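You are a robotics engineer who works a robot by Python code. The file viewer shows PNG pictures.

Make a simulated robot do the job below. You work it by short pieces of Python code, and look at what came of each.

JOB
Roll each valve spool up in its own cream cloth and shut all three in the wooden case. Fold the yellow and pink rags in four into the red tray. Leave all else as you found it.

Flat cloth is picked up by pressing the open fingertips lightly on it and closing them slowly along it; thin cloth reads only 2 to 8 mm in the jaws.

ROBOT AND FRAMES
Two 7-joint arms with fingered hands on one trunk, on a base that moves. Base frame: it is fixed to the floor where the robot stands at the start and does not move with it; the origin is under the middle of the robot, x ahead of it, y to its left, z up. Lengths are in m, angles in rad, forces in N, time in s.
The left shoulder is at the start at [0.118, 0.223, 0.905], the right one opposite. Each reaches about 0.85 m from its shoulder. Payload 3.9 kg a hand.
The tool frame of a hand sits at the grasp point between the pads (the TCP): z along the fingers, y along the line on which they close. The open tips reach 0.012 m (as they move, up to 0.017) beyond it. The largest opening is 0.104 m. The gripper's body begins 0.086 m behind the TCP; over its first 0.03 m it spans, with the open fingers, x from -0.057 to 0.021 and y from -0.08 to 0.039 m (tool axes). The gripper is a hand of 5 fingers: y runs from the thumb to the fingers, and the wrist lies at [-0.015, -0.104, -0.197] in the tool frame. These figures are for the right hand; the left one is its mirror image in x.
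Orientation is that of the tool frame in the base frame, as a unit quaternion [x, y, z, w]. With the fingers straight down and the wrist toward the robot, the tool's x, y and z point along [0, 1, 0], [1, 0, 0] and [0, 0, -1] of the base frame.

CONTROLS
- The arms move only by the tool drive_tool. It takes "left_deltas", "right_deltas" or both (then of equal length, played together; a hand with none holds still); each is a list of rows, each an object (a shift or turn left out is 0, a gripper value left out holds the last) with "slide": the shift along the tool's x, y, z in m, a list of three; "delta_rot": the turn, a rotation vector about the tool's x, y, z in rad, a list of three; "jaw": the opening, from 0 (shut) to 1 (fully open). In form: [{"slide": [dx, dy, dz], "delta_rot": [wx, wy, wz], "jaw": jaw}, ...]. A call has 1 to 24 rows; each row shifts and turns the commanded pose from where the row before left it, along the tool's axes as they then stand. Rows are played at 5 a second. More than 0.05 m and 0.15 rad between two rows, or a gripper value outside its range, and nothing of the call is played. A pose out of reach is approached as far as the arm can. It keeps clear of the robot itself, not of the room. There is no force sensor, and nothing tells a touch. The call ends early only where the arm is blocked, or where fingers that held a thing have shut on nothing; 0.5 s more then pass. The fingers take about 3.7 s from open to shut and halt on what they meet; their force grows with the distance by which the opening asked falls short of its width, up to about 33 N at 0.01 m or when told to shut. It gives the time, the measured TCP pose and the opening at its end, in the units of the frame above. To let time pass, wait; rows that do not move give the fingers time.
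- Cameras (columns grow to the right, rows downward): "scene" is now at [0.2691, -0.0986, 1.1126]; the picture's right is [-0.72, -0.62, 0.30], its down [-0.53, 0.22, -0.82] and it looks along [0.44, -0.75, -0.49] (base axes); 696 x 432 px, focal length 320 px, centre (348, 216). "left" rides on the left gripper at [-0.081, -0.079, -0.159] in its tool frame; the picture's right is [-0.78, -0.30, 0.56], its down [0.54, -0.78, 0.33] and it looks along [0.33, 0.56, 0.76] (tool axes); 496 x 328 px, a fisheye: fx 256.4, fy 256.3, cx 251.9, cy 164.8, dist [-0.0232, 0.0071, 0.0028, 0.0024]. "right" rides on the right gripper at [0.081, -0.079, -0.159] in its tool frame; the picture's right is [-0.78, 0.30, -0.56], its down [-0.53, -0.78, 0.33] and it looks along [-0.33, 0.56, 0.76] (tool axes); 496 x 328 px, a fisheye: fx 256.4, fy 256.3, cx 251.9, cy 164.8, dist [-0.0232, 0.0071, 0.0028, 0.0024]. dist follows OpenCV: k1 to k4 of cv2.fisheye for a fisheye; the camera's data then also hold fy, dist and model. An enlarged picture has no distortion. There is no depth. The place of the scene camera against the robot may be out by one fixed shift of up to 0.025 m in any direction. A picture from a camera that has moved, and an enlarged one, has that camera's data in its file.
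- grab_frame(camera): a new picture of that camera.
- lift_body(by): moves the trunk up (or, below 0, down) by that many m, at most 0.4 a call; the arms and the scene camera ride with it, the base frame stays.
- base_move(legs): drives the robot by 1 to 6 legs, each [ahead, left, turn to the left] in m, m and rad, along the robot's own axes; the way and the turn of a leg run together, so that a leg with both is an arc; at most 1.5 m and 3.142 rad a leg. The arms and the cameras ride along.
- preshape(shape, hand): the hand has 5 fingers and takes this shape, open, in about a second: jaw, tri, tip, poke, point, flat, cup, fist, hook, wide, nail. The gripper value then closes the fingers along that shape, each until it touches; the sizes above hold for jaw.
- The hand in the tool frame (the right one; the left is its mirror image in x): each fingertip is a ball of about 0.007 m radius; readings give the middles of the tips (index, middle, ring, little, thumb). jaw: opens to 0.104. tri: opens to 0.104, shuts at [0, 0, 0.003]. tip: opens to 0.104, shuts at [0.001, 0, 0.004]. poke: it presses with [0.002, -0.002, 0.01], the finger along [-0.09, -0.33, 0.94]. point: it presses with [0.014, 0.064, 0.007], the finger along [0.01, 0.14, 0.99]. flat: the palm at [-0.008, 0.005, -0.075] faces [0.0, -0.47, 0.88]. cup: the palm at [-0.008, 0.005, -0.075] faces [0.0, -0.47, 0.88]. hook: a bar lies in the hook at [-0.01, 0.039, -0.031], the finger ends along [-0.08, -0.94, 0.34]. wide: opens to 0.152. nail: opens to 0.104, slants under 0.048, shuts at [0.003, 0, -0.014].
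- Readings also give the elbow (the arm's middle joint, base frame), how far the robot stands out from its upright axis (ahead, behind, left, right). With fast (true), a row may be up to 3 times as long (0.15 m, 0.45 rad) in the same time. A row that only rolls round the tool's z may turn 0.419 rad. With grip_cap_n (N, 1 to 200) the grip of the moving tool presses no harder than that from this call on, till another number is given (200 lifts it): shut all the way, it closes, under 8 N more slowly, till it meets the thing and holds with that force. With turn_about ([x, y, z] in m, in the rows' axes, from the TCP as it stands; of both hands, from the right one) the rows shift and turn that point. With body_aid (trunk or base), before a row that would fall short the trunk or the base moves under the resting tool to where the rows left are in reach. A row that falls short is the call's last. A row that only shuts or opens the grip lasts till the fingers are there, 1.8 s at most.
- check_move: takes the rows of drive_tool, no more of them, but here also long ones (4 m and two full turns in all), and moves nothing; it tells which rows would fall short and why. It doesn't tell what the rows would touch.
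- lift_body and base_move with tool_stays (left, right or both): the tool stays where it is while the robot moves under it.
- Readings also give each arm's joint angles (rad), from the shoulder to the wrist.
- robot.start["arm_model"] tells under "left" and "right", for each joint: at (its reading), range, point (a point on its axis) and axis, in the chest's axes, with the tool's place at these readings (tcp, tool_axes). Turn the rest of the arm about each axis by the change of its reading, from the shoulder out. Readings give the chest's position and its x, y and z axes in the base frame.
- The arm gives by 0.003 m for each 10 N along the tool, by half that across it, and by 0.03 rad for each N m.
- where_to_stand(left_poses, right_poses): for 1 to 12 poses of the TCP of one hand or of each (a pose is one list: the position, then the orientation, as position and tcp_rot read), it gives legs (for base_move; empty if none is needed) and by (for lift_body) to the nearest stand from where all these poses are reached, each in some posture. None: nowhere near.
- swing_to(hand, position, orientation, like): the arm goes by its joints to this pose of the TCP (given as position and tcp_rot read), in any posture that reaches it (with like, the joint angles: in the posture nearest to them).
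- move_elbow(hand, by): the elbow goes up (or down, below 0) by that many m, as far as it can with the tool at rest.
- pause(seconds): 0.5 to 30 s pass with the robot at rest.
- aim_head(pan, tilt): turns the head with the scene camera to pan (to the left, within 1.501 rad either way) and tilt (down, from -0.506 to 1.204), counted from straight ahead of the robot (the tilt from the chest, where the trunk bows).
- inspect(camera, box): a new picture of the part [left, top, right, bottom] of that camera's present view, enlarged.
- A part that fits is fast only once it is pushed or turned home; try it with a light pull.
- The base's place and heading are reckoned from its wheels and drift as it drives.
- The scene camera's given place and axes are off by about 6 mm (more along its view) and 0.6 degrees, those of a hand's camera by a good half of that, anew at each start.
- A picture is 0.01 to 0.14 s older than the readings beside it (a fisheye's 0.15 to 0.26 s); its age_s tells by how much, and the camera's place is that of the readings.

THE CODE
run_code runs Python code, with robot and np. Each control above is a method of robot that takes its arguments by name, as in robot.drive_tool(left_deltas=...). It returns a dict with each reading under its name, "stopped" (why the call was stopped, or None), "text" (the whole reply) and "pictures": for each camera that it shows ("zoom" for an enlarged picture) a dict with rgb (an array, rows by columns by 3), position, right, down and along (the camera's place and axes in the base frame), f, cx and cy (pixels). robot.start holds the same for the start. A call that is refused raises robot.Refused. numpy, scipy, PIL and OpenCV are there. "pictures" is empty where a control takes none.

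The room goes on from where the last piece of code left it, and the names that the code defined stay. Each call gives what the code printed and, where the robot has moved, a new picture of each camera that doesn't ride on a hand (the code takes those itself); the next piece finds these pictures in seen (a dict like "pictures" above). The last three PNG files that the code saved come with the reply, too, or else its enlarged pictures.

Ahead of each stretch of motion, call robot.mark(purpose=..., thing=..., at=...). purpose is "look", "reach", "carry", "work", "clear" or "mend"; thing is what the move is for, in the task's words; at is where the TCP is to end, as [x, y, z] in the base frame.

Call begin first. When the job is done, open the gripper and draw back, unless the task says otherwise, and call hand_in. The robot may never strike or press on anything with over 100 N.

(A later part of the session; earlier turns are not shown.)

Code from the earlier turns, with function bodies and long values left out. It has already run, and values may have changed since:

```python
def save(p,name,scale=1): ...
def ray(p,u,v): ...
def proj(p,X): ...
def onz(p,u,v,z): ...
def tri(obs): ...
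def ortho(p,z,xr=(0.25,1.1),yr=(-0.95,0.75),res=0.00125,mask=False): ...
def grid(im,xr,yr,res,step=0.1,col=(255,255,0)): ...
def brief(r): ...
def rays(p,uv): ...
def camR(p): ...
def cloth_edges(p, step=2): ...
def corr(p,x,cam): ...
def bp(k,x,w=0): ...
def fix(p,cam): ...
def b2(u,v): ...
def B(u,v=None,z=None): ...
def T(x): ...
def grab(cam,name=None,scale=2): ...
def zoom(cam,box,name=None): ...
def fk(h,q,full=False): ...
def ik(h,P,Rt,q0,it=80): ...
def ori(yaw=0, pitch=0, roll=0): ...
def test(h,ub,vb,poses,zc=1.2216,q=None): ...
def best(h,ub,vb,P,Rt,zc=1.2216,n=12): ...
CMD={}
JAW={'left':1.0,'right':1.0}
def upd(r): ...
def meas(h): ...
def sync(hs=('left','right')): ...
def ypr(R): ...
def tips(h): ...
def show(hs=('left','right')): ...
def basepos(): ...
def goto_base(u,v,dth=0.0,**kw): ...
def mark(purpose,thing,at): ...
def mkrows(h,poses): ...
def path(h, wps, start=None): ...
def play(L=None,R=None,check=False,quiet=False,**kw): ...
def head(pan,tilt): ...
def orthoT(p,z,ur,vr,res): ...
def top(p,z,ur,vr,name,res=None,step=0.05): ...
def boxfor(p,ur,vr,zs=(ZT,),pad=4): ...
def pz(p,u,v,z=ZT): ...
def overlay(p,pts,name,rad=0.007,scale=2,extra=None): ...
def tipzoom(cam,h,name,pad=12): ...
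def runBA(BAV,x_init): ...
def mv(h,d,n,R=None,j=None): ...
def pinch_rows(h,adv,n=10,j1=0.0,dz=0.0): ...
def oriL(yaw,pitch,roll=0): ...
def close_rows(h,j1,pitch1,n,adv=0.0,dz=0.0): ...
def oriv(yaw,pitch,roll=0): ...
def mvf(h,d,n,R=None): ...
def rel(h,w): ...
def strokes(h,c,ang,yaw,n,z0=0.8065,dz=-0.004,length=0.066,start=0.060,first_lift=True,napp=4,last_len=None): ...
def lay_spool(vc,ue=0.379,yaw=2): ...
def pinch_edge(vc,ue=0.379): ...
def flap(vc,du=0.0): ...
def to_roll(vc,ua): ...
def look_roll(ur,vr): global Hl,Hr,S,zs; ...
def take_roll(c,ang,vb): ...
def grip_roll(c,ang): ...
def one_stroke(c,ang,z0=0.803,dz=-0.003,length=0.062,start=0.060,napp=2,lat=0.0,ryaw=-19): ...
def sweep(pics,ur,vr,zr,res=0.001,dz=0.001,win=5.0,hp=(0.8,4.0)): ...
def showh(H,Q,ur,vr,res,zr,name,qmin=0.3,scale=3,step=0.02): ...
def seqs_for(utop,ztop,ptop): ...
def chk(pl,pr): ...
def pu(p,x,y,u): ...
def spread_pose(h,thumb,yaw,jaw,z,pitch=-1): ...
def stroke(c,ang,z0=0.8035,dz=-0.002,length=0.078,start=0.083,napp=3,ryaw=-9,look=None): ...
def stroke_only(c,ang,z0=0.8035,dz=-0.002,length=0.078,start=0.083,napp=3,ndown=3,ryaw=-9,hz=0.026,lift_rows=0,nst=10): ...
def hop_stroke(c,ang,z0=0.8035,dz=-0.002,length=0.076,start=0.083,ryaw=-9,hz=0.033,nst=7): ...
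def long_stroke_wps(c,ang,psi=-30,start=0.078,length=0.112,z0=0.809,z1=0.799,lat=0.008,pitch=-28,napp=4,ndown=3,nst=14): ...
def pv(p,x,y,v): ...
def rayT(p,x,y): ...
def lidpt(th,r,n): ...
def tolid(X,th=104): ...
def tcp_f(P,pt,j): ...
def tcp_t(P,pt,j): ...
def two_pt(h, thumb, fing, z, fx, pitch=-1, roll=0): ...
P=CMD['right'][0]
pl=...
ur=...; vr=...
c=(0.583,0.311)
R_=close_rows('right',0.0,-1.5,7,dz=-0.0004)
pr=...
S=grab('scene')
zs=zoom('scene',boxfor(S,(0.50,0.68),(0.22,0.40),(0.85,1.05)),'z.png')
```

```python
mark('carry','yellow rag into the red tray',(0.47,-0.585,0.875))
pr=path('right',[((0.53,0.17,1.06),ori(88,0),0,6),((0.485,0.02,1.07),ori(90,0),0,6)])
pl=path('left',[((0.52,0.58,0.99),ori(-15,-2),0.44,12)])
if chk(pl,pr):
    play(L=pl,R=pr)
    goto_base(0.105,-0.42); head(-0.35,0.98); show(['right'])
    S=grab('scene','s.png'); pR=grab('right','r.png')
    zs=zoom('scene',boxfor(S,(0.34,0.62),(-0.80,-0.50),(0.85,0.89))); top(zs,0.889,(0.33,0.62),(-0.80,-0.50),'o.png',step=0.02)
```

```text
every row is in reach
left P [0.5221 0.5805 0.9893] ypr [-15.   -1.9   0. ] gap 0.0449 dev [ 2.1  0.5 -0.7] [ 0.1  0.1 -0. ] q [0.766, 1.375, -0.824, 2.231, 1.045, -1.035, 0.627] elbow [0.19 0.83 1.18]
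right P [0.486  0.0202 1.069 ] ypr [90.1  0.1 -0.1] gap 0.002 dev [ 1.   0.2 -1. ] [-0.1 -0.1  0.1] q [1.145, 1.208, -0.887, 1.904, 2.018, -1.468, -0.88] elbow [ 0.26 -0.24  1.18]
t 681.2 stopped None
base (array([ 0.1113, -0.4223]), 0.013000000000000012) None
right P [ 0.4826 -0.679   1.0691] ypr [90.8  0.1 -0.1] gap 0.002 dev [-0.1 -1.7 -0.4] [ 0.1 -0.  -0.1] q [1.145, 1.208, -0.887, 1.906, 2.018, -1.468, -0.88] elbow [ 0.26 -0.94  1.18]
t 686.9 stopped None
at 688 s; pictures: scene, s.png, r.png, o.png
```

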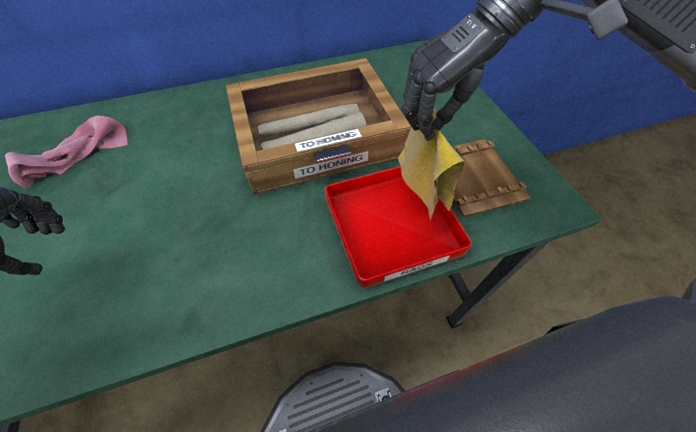

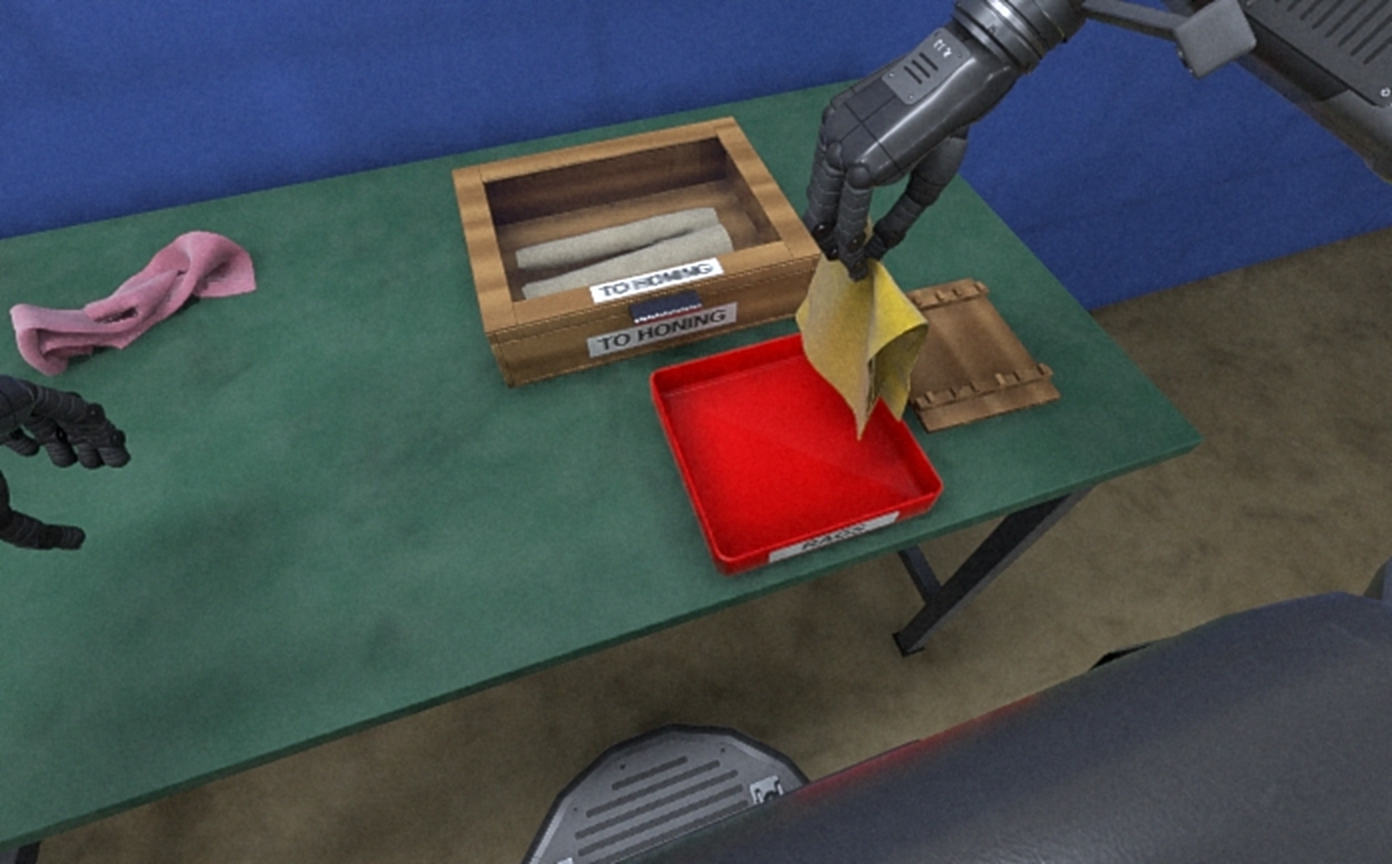

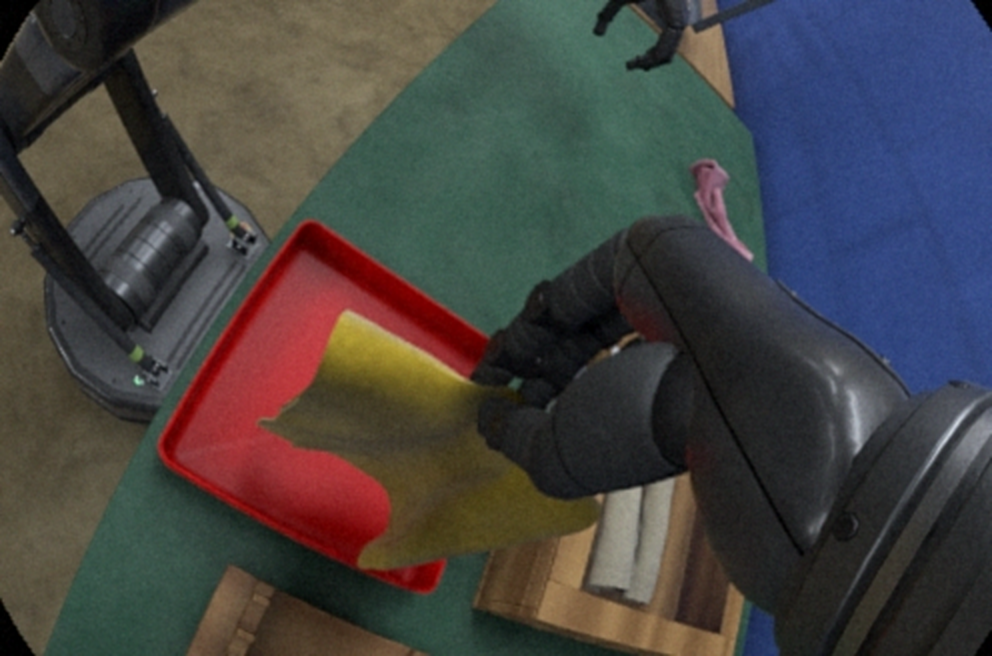

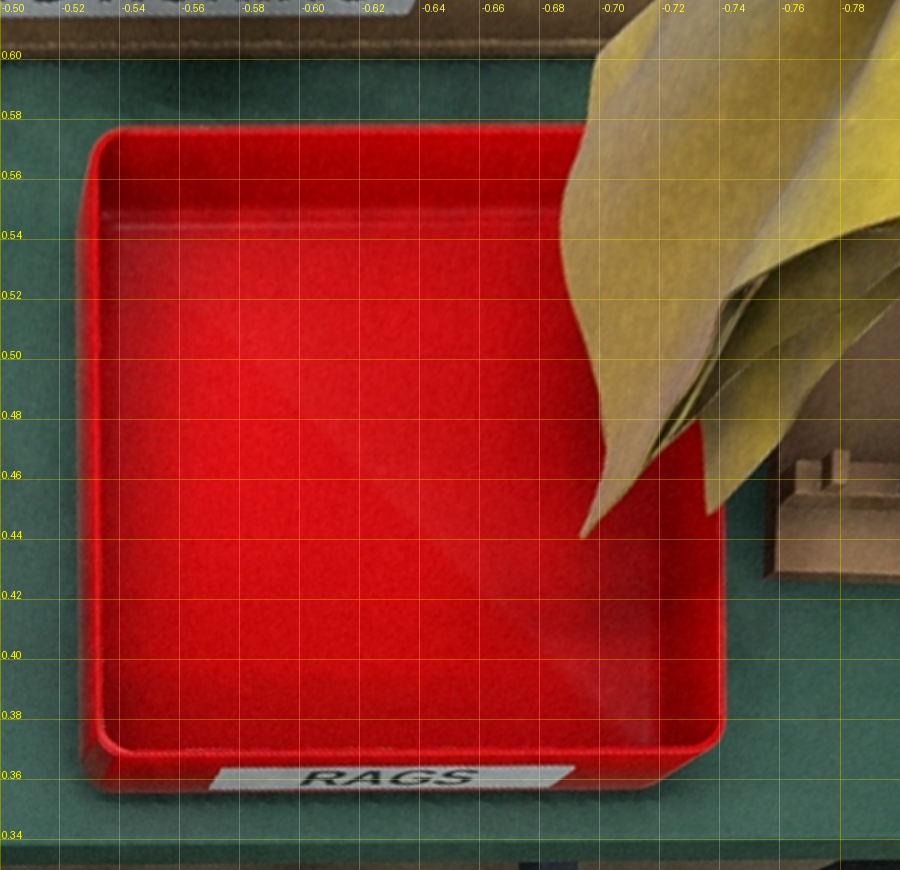

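```python
for nm,obs in [('low near',[(S,859/2,439/2),(pR,260/2,425/2)]),('low far',[(S,901/2,419/2),(pR,359/2,567/2)]),('top near',[(S,895/2,338/2),(pR,345/2,312/2)])]:
    X,e=tri(obs); print(nm,np.round(T(X),3),e)
for nm,obs in [('tray NL',[(S,722/2,565/2),(pR,307/2,221/2)]),('tray NR',[(S,941/2,488/2),(pR,160/2,455/2)])]:
    X,e=tri(obs); print(nm,np.round(T(X),3),e)
zs=zoom('scene',[380,90,480,230],'z.png')
```

```text
low near [ 0.421 -0.684  0.916] [0.0081, 0.0081]
low far [ 0.488 -0.744  0.877] [0.0303, 0.0303]
top near [ 0.417 -0.667  1.061] [0.0015, 0.0015]
tray NL [ 0.365 -0.533  0.892] [0.0009, 0.0009]
tray NR [ 0.369 -0.735  0.896] [0.0013, 0.0013]
at 688 s; pictures: z.png
```

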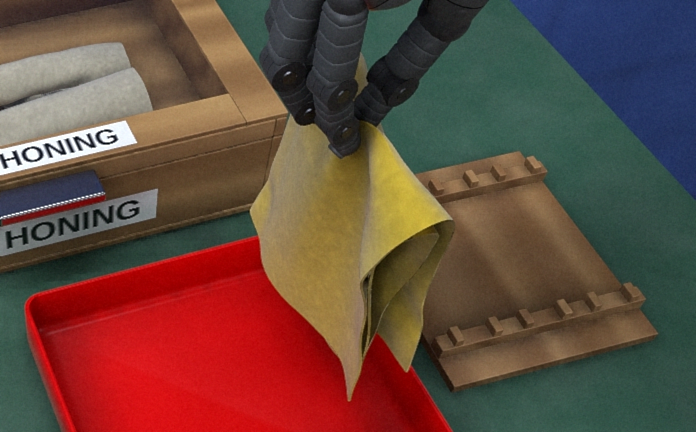

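```python
sync(['right']); u0=0.471
W=[(-0.755,1.05,0,4),(-0.758,1.026,0,3),(-0.725,1.002,2,3),(-0.675,0.962,6,4),(-0.625,0.918,10,4),(-0.592,0.888,12,4),(-0.585,0.876,12,2)]
pr=path('right',[((u0,v,z),ori(90,pt),0,n) for v,z,pt,n in W])
r=play(R=pr,check=True)
if 'every row' in r['text']:
    play(R=pr); print(np.round(tips('right'),4))
    S=grab('scene'); pR=grab('right','r.png')
    zs=zoom('scene',boxfor(S,(0.34,0.62),(-0.80,-0.50),(0.85,0.89)),'z.png')
```

```text
right rows 24 max step 0.027 rot 0.019
every row is in reach
right fingertips at the last pose, as now bent (base frame): [[0.539, -0.506, 0.871], [0.558, -0.504, 0.872], [0.576, -0.506, 0.875], [0.59, -0.499, 0.887], [0.549, -0.515, 0.876]]
right P [ 0.4704 -0.584   0.8764] ypr [89.9 12.   0.1] gap 0.002 dev [-0.6  1.   0.4] [ 0.   0.1 -0.1] q [0.906, 0.913, -1.162, 1.976, 1.4, -1.229, -0.62] elbow [ 0.3  -0.89  1.09]
t 692.8 stopped None
[[ 0.4628 -0.5763  0.8705]
 [ 0.4817 -0.5766  0.8715]
 [ 0.4986 -0.5816  0.8747]
 [ 0.5139 -0.5765  0.8871]
 [ 0.4709 -0.5862  0.8765]]
at 693 s; pictures: scene, r.png, z.png
```

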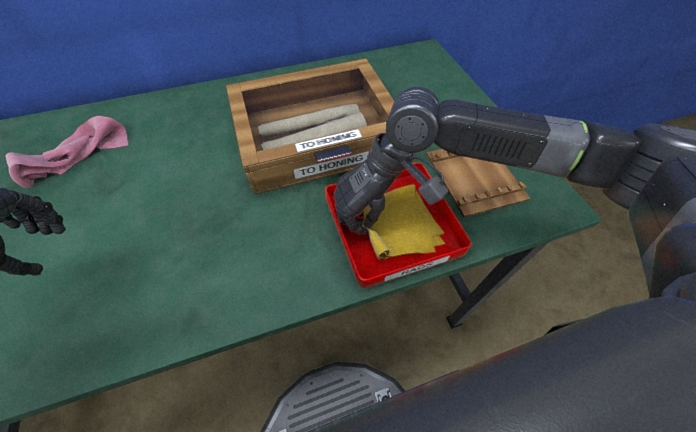

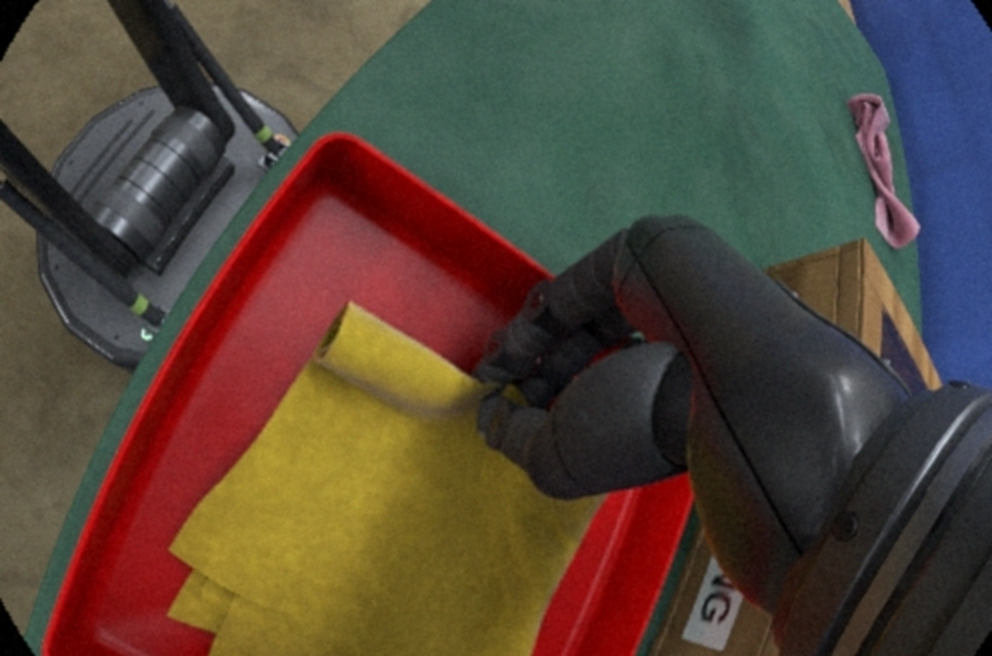

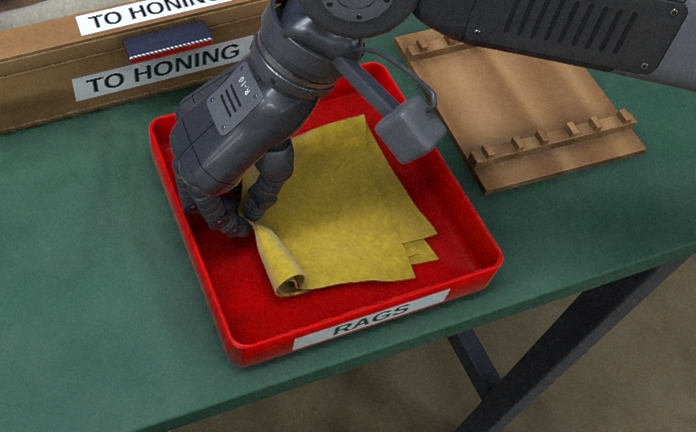

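```python
mark('clear','yellow rag',(0.47,-0.59,0.94))
pr=path('right',[((u0,-0.583,0.877),ori(90,12),0.18,4),((u0,-0.578,0.90),ori(90,10),0.22,3),((u0,-0.57,0.94),ori(88,5),0.35,4)])
play(R=pr)
S=grab('scene'); pR=grab('right','r.png')
zs=zoom('scene',boxfor(S,(0.34,0.62),(-0.80,-0.50),(0.85,0.89)),'z.png'); top(pR,0.862,(0.36,0.60),(-0.76,-0.52),'o.png',step=0.02)
```

```text
right P [ 0.4714 -0.5692  0.9404] ypr [88.   5.3  0.1] gap 0.0365 dev [0.4 0.8 0.4] [-0.3  0.1 -0. ] q [0.983, 0.96, -1.084, 2.046, 1.555, -1.223, -0.569] elbow [ 0.3  -0.9   1.11]
t 696.0 stopped None
at 696 s; pictures: scene, r.png, z.png, o.png
```

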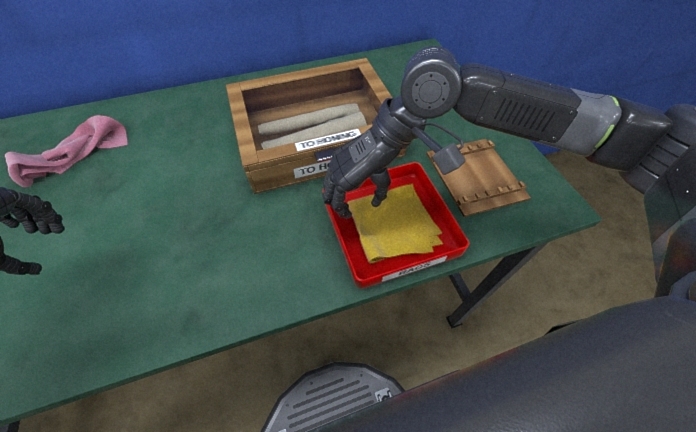

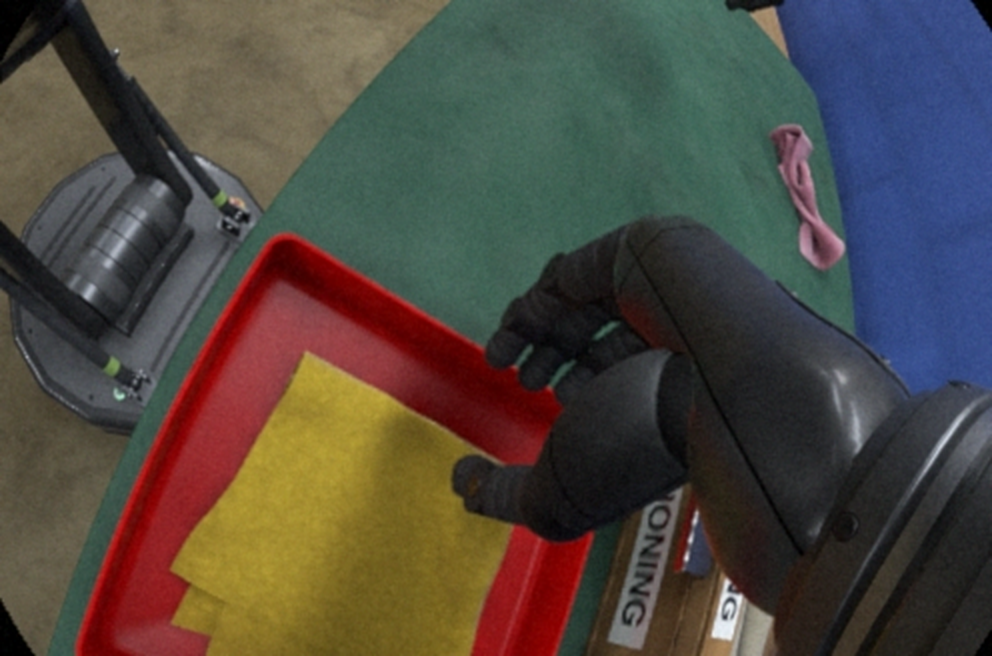

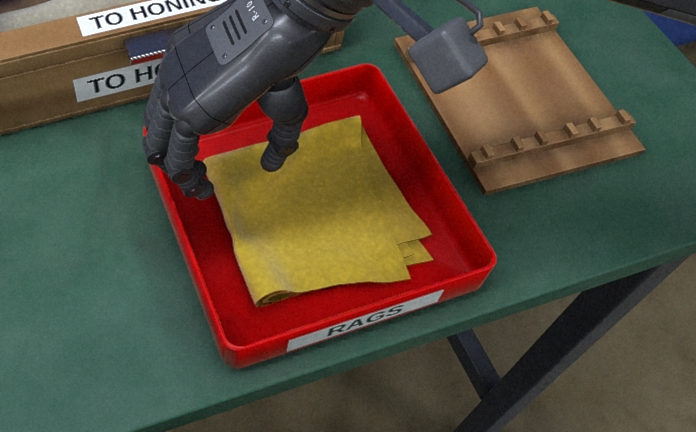

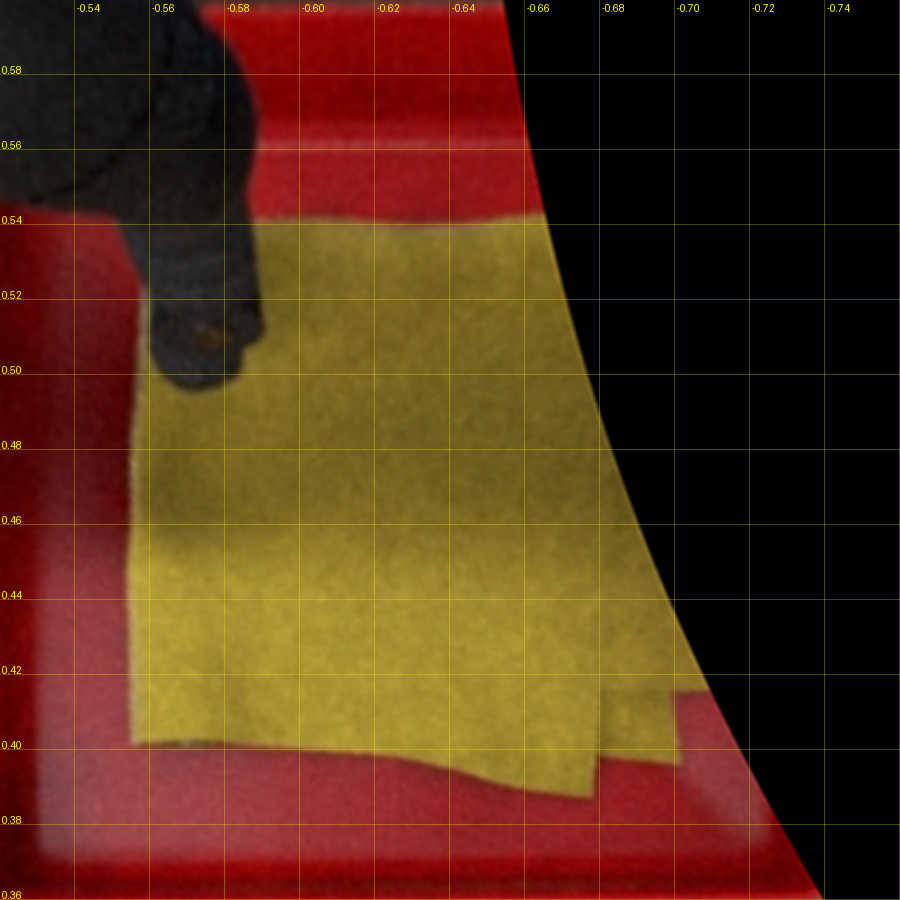

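```python
S=grab('scene'); pinkB=zoom('scene',boxfor(S,(0.76,1.0),(-0.17,0.13),(0.85,0.89)),'pb.png')
mark('reach','pink rag',(0.80,-0.13,0.88))
pr=path('right',[((0.49,-0.62,0.985),ori(50,0),0.42,7),((0.51,-0.67,1.0),ori(10,-5),0.44,7)])
r=play(R=pr,check=True)
if 'every row' in r['text']:
    play(R=pr)
    goto_base(0.122,-0.03); head(0.0,0.80); show()
    S=grab('scene'); ur=(0.76,1.02);vr=(-0.18,0.14)
    pinkC=zoom('scene',boxfor(S,(0.78,1.0),(-0.15,0.11),(0.85,0.89)),'pc.png'); top(pinkC,0.858,ur,vr,'o.png',step=0.02)
```

```text
right rows 14 max step 0.013 rot 0.133
every row is in reach
right fingertips at the last pose, as now bent (base frame): [[0.621, -0.578, 0.999], [0.626, -0.594, 0.999], [0.632, -0.61, 1.002], [0.638, -0.623, 1.015], [0.575, -0.599, 0.995]]
right P [ 0.5098 -0.6701  1.0004] ypr [10.1 -5.  -0.1] gap 0.0447 dev [-0.2 -0.1  0.4] [-0.1 -0.   0.1] q [0.853, 1.295, -0.904, 2.374, 0.843, -1.194, 0.927] elbow [ 0.22 -0.95  1.16]
t 699.1 stopped None
base (array([ 0.1215, -0.0346]), 0.0050000000000000044) None
left P [0.5217 0.2661 0.9899] ypr [-14.8  -1.9   0. ] gap 0.0449 dev [ 0.  -0.6  0.2] [0. 0. 0.] q [0.768, 1.377, -0.822, 2.234, 1.047, -1.038, 0.628] elbow [0.19 0.51 1.17]
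right P [ 0.5156 -0.2851  1.0007] ypr [ 9.8 -5.  -0. ] gap 0.0447 dev [ 0.  -0.5 -0.1] [0. 0. 0.] q [0.855, 1.293, -0.904, 2.374, 0.846, -1.197, 0.925] elbow [ 0.22 -0.57  1.16]
t 703.4 stopped None
at 703 s; pictures: scene, pb.png, pc.png, o.png
```

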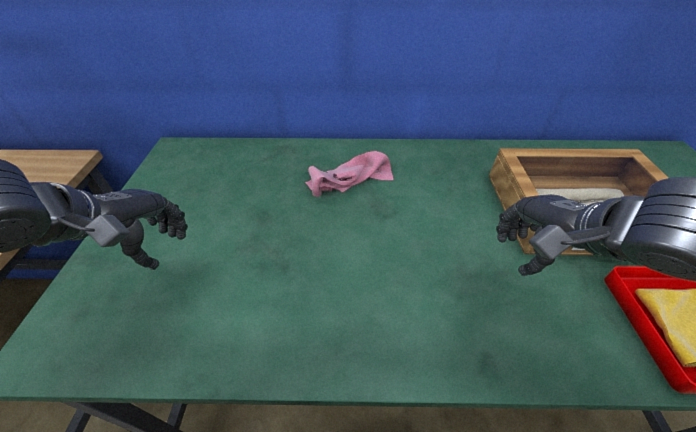

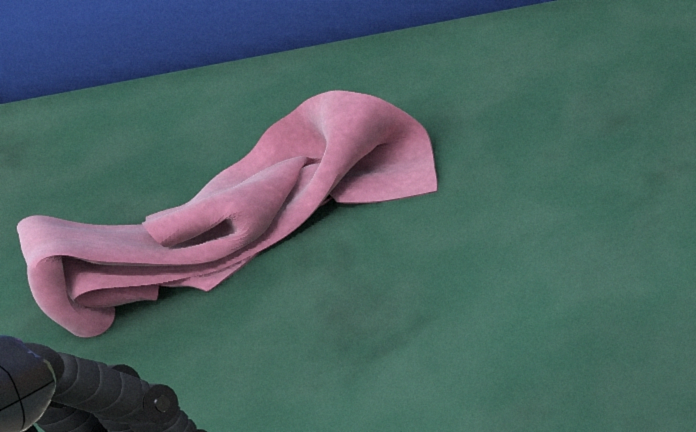

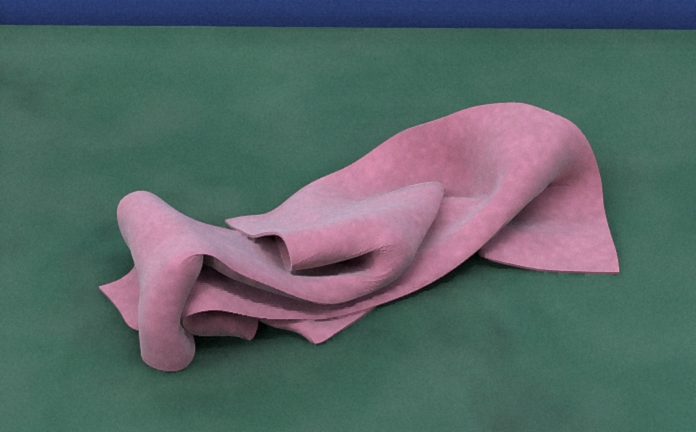

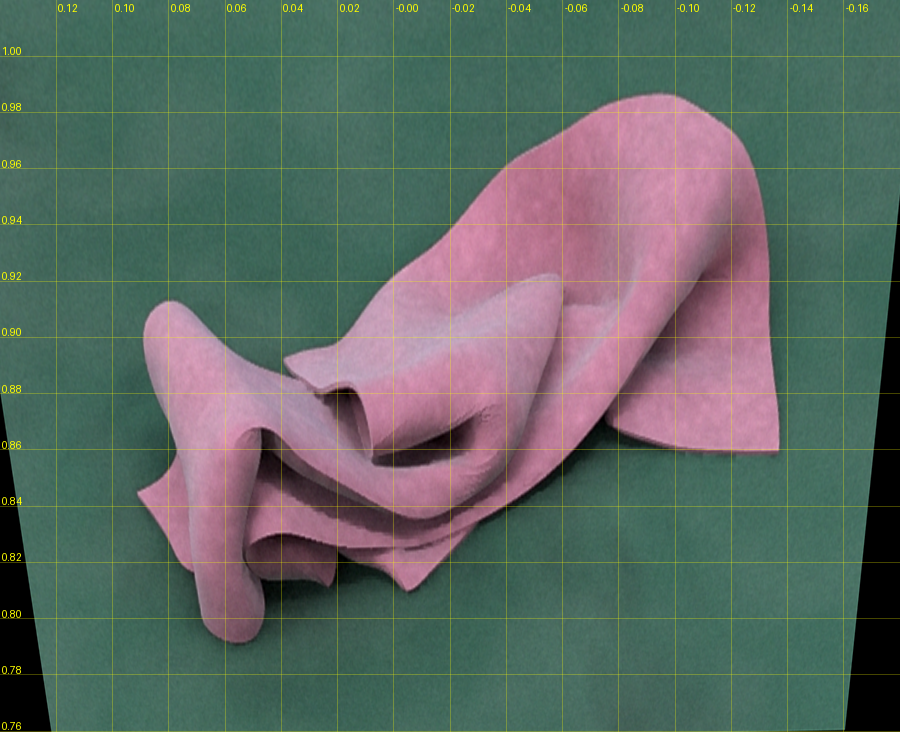

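```python
sync()
def at_thumb(P,R,j): return (np.array(P,float)-R@np.array([0,-0.008-0.052*j,0.003]),R,j)
def at_fing(P,R,j): return (np.array(P,float)-R@np.array([0,0.007+0.052*j,0.004]),R,j)
for pt in (-28,-33,-38):
    R1=ori(12,pt)
    w=[((0.72,-0.18,0.93),ori(12,pt+8),0.2,7),(*at_thumb((0.874,-0.123,0.885),R1,0.15),6),(*at_thumb((0.874,-0.123,0.856),R1,0.15),3),(*at_thumb((0.56,-0.16,0.856),ori(20,-12),0.15),14)]
    print(pt); r=play(R=path('right',w),check=True)
```

```text
-28
right rows 30 max step 0.046 rot 0.051
every row is in reach
right fingertips at the last pose, as now bent (base frame): [[0.613, -0.054, 0.864], [0.622, -0.069, 0.864], [0.629, -0.084, 0.868], [0.636, -0.097, 0.88], [0.565, -0.087, 0.853]]
-33
right rows 30 max step 0.046 rot 0.067
every row is in reach
right fingertips at the last pose, as now bent (base frame): [[0.613, -0.054, 0.864], [0.622, -0.069, 0.864], [0.629, -0.084, 0.868], [0.636, -0.097, 0.88], [0.565, -0.086, 0.853]]
-38
right rows 30 max step 0.046 rot 0.085
every row is in reach
right fingertips at the last pose, as now bent (base frame): [[0.613, -0.054, 0.864], [0.622, -0.068, 0.864], [0.629, -0.084, 0.868], [0.636, -0.097, 0.88], [0.565, -0.086, 0.853]]
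at 703 s; pictures: scene
```

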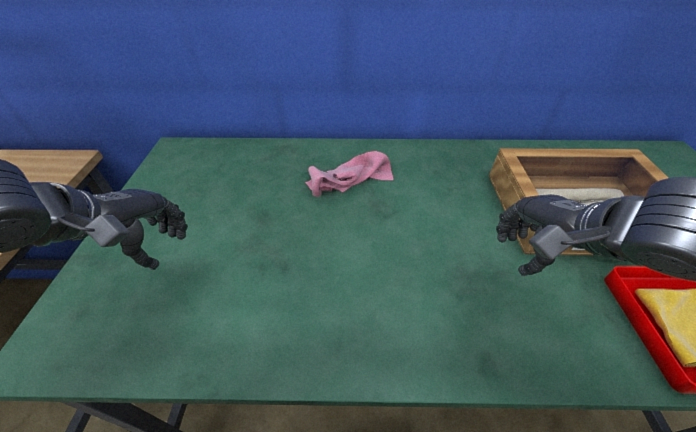

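```python
R1=ori(12,-30)
mark('reach','pink rag, its free corner',(0.885,-0.12,0.866))
pr=path('right',[((0.72,-0.19,0.945),ori(12,-22),0.25,7),(*at_thumb((0.873,-0.123,0.882),R1,0.15),7),(*at_thumb((0.873,-0.123,0.8555),R1,0.15),4)])
play(R=pr); print(np.round(tips('right'),4))
pR=grab('right','r.png')
mark('work','pink rag, drawn nearer',(0.575,-0.17,0.862))
pr=path('right',[(*at_thumb((0.78,-0.145,0.8555),ori(15,-24),0.15),5)])
play(R=pr)
S=grab('scene'); zs=zoom('scene',boxfor(S,(0.70,1.0),(-0.2,0.11),(0.85,0.89)),'z.png'); pR=grab('right','r2.png')
```

```text
right P [ 0.886  -0.1194  0.868 ] ypr [ 12.3 -29.9  -0.2] gap 0.0154 dev [1.1 1.1 2. ] [-0.2  0.   0.2] q [1.075, 0.08, -1.042, 0.49, 0.236, -0.215, 0.73] elbow [ 0.43 -0.26  1.07]
t 707.4 stopped None
[[ 0.9    -0.1105  0.8719]
 [ 0.9023 -0.1274  0.8716]
 [ 0.9065 -0.1433  0.8756]
 [ 0.903  -0.1598  0.8868]
 [ 0.8763 -0.1214  0.8599]]
right P [ 0.7939 -0.1401  0.8686] ypr [ 15.3 -24.4  -0.1] gap 0.0168 dev [1.1 1.5 3.9] [ 0.  -0.4  0.2] q [0.902, 0.426, -1.066, 1.215, 0.272, -0.576, 0.778] elbow [ 0.38 -0.37  1.04]
t 708.9 stopped None
at 709 s; pictures: scene, r.png, z.png, r2.png
```

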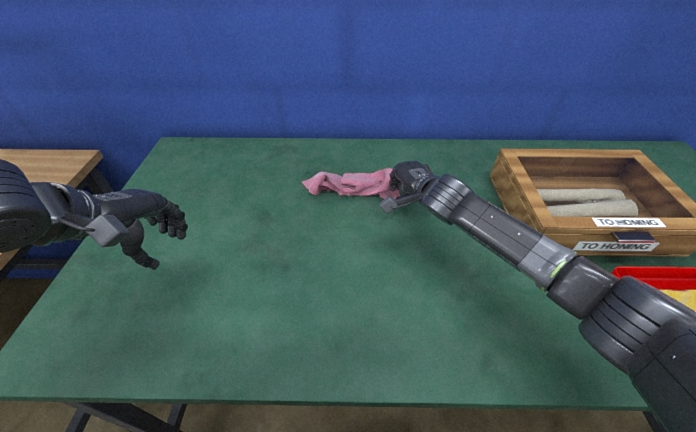

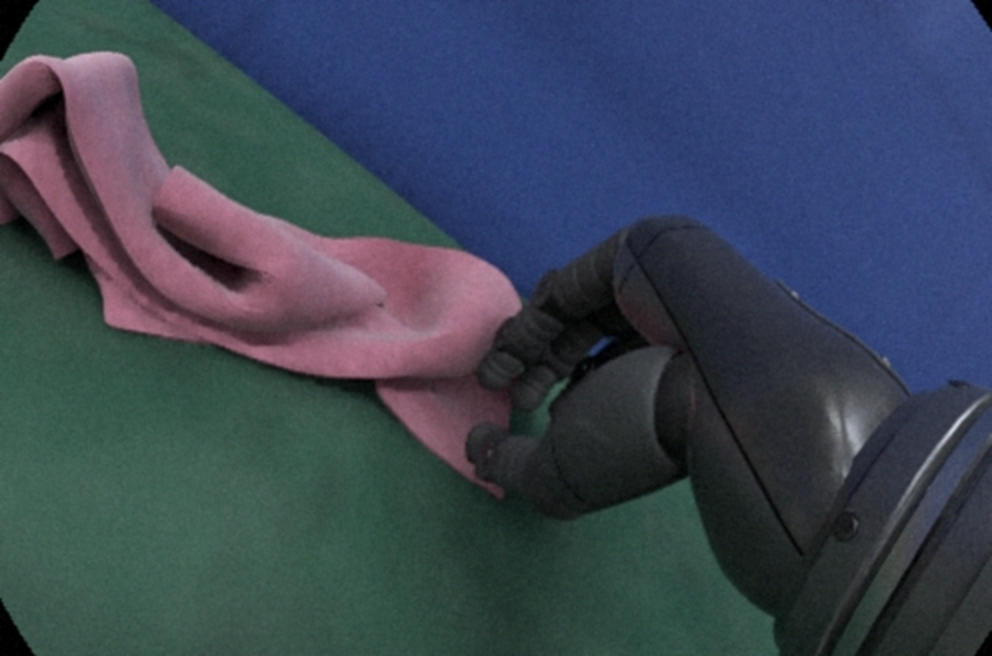

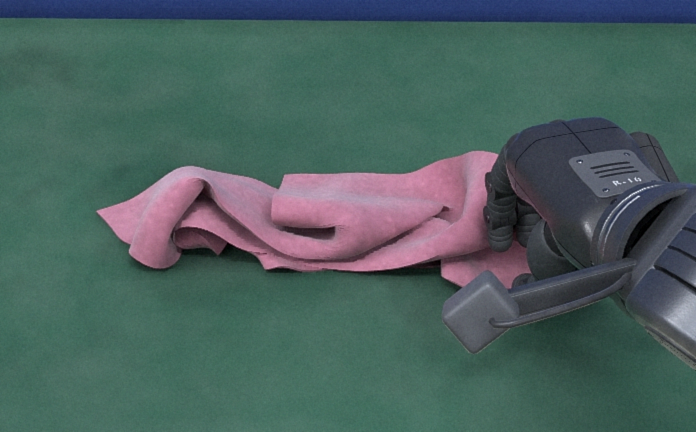

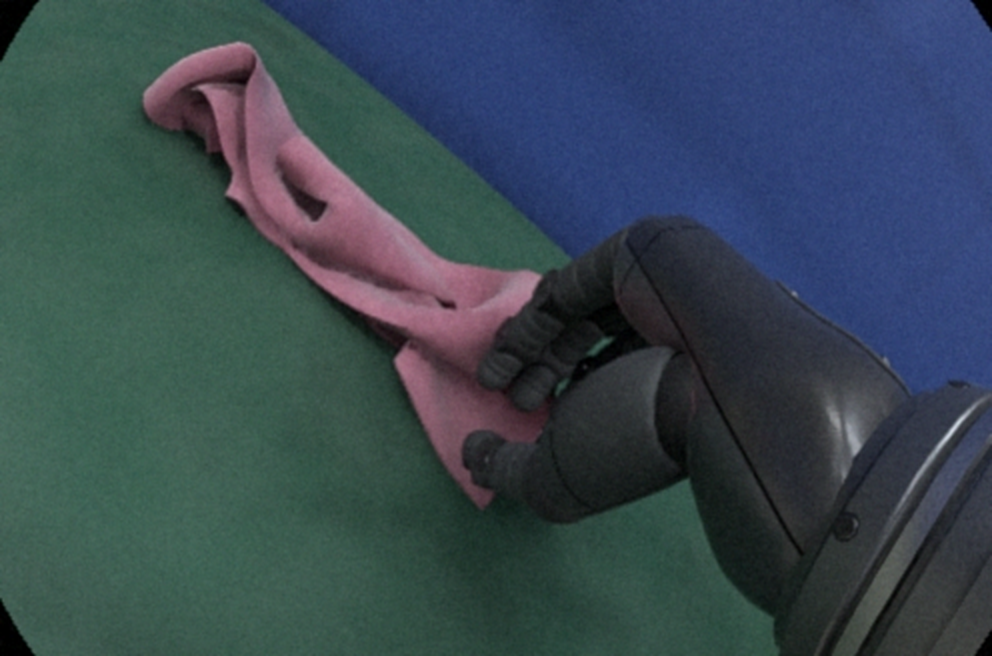

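```python
pr=path('right',[(*at_thumb((0.65,-0.17,0.8562),ori(18,-17),0.15),5),(*at_thumb((0.55,-0.185,0.8565),ori(22,-12),0.15),5),(*at_thumb((0.548,-0.187,0.885),ori(25,-3),0.30),4)])
play(R=pr)
S=grab('scene'); ur=(0.48,0.86);vr=(-0.26,0.08); zs=zoom('scene',boxfor(S,ur,vr,(0.85,0.89)),'z.png'); pR=grab('right','r.png'); top(pR,0.854,(0.50,0.70),(-0.26,-0.06),'o.png',step=0.01)
```

```text
right P [ 0.5692 -0.1768  0.889 ] ypr [25.1 -3.  -0.3] gap 0.0316 dev [-0.   0.3 -0.2] [-0.3 -0.2  0. ] q [0.815, 0.864, -1.112, 2.037, 0.641, -1.079, 0.71] elbow [ 0.3  -0.49  1.07]
t 712.2 stopped None
at 712 s; pictures: scene, z.png, r.png, o.png
```

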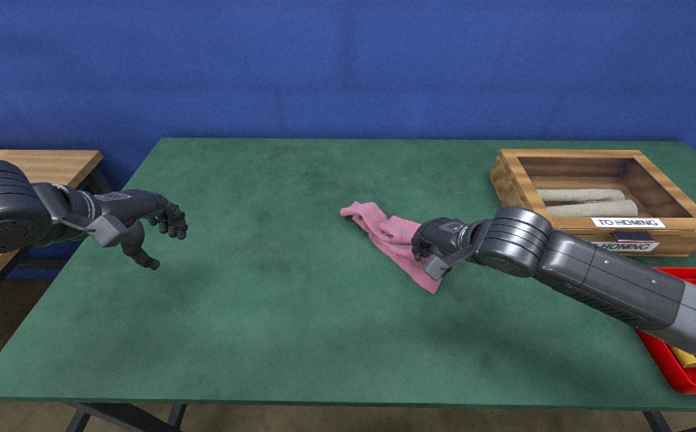

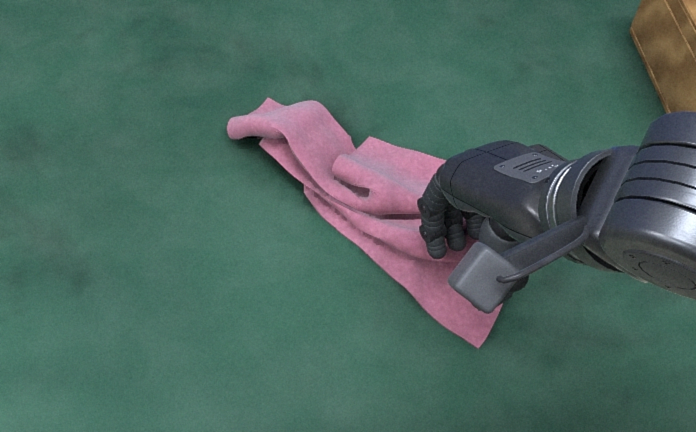

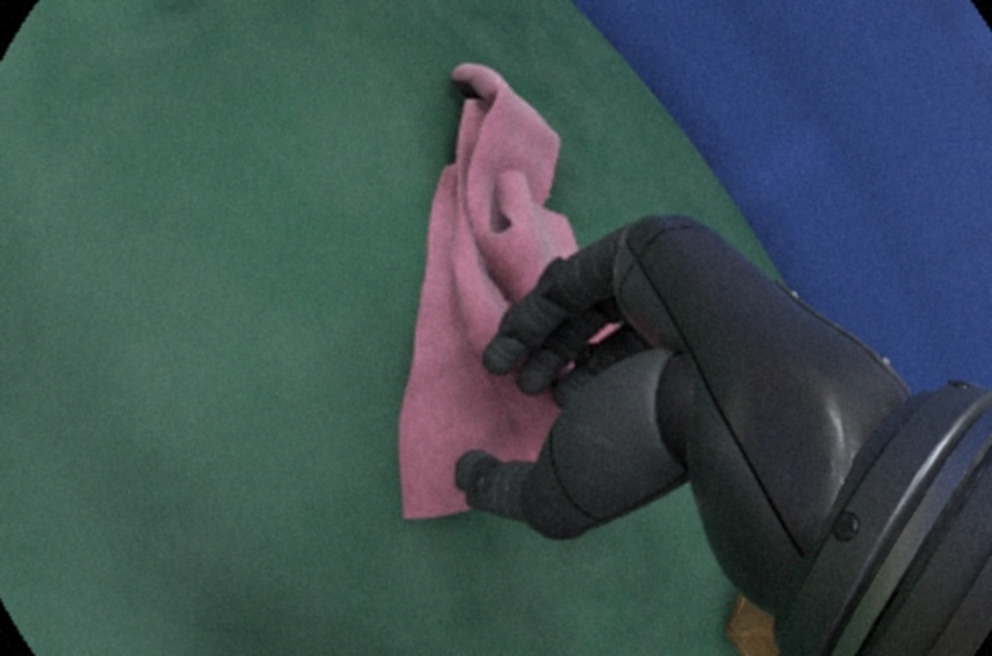

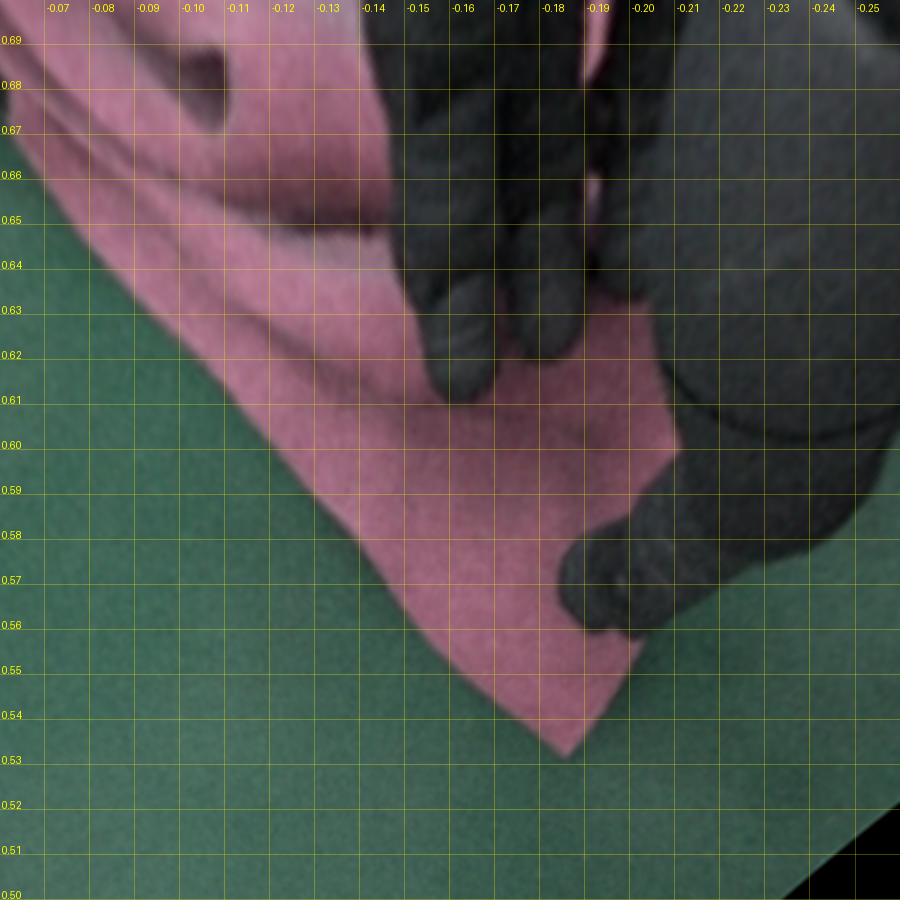

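```python
def pinch_still_thumb(h,thumb,yaw,j0,n=12,z=0.8583,p0=-1,p1=-2.5,dz=-0.0007,frac=1.0):
    e=np.array([np.cos(np.radians(yaw)),np.sin(np.radians(yaw))]); out=[]
    for i in range(0,n+1):
        j=j0*(1-i/n); half=0.008+0.052*(j0-(j0-max(j,0.04))*frac)
        out.append((np.r_[np.array(thumb)+half*e,z+dz*i/n],ori(yaw,p0+(p1-p0)*i/n),j))
    return out
sync(['right'])
seq=pinch_still_thumb('right',(0.5365,-0.1855),10,0.33)
mark('reach','pink rag, its free corner',tuple(seq[0][0]))
play(R=path('right',[(seq[0][0]+[0,0,0.014],seq[0][1],0.33,4),(*seq[0],3)])); print(np.round(tips('right'),4))
play(R=seq[1:]+seq[-1:]*2,grip_cap_n=20); print(np.round(tips('right'),4))
pR=grab('right','r.png')
mark('work','pink rag, lifted by its corner',(0.56,-0.10,1.20))
play(R=mv('right',(0.004,0.004,0.04),4))
pR=grab('right','r2.png')
```

```text
right P [ 0.5621 -0.1805  0.8628] ypr [ 9.9 -1.2  0.5] gap 0.0333 dev [0.8 0.6 4.5] [ 0.5 -0.1 -0.1] q [0.73, 0.794, -1.096, 2.035, 0.449, -1.241, 0.983] elbow [ 0.3  -0.48  1.05]
t 714.1 stopped None
[[ 0.5849 -0.1701  0.8596]
 [ 0.5877 -0.1868  0.859 ]
 [ 0.5916 -0.204   0.8637]
 [ 0.5946 -0.2185  0.8749]
 [ 0.5381 -0.1851  0.86  ]]
right P [ 0.547  -0.1825  0.861 ] ypr [ 9.9 -2.6  0.5] gap 0.0049 dev [0.6 1.3 3.4] [ 0.5 -0.  -0.1] q [0.702, 0.831, -1.115, 2.098, 0.393, -1.232, 1.033] elbow [ 0.29 -0.48  1.05]
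t 717.1 stopped None
[[ 0.5547 -0.1763  0.8591]
 [ 0.5549 -0.1911  0.8593]
 [ 0.5565 -0.2091  0.8604]
 [ 0.5606 -0.2241  0.8726]
 [ 0.5499 -0.182   0.864 ]]
STOPPED stopped in row 4 (right hand): the held thing left the tool; the commanded pose is now the measured one
time: 718.6
left_position: [0.4794, 0.3374, 0.9897]
left_tcp_rot: [0.747, 0.664, 0.011, 0.012]
left_finger_gap: 0.0449
left_shape: jaw
left_fingertips: [[-0.0059, 0.0294, 0.004], [0.0108, 0.0296, 0.0041], [0.0275, 0.0301, 0.0003], [0.0424, 0.0315, -0.012], [-0.0004, -0.0313, 0.0028]]
left_joint angles: [0.768, 1.377, -0.822, 2.234, 1.045, -1.038, 0.628]
left_elbow: [0.118, 0.531, 1.174]
right_position: [0.5709, -0.1001, 0.8981]
right_tcp_rot: [0.588, 0.808, 0.018, 0.008]
right_finger_gap: 0.0
right_shape: jaw
right_fingertips: [[0.0058, 0.0055, 0.0053], [-0.0109, 0.0038, 0.0038], [-0.0278, 0.0046, 0.0011], [-0.0432, 0.0068, -0.0117], [0.0003, -0.0019, 0.0017]]
right_joint angles: [0.77, 0.824, -1.075, 2.143, 0.482, -1.328, 1.009]
right_elbow: [0.37, -0.435, 1.057]
right joints allow a turn about the tool's z of: [0.873, -3.84]
trunk travel left (down, up): [-0.336, 0.056]
robot x, y, heading: [0.1252, -0.0172, 0.146]
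stands out: [0.48, 0.34, 0.62, 0.52]
chest position: [0.0965, -0.0187, 1.2215]
chest axes: [[0.9889, 0.1481, -0.0128], [-0.1481, 0.989, -0.0007], [0.0126, 0.0025, 0.9999]]
head pan, tilt: [0.0, 0.801]
stopped in row 4 (right hand): the held thing left the tool; the commanded pose is now the measured one
right P [ 0.5512 -0.1793  0.8981] ypr [ 9.8 -2.2  0.5] gap 0.0 dev [0. 0. 0.] [0. 0. 0.] q [0.77, 0.824, -1.075, 2.143, 0.482, -1.328, 1.009] elbow [ 0.31 -0.48  1.06]
t 718.6 stopped stopped in row 4 (right hand): the held thing left the tool; the commanded pose is now the measured one
at 719 s; pictures: scene, r.png, r2.png
```

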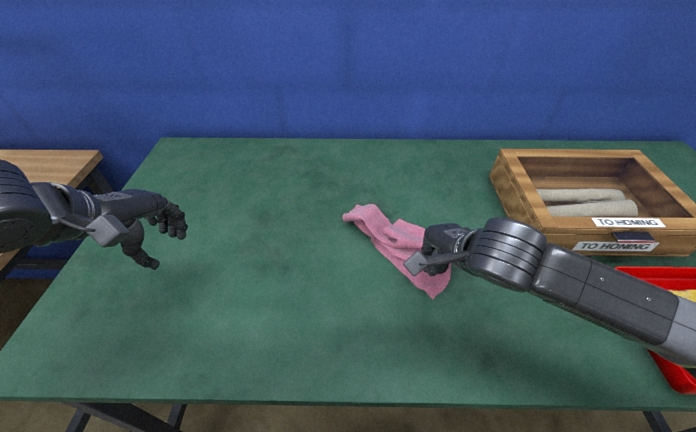

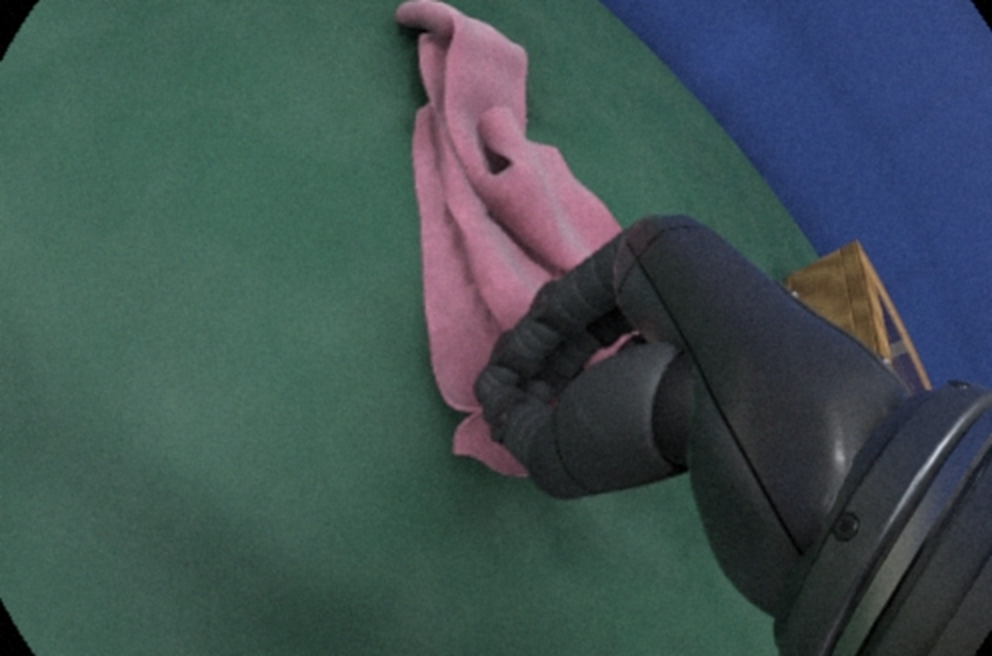

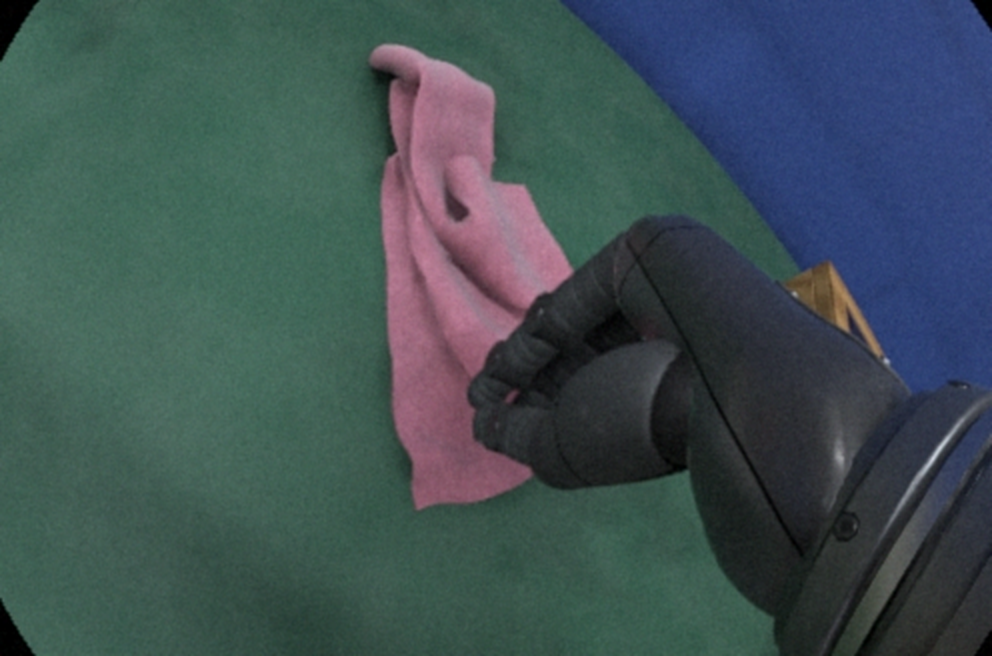

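```python
JAW['right']=0.0
print(np.round(pz(pR,416/2,509/2,0.854),4),np.round(pz(pR,394/2,425/2,0.856),4),np.round(pz(pR,520/2,485/2,0.856),4))
top(pR,0.854,(0.49,0.69),(-0.26,-0.06),'o.png',step=0.01)
```

```text
[ 0.5214 -0.1839  0.854 ] [ 0.5451 -0.1562  0.856 ] [ 0.5599 -0.222   0.856 ]
at 719 s; pictures: o.png
```

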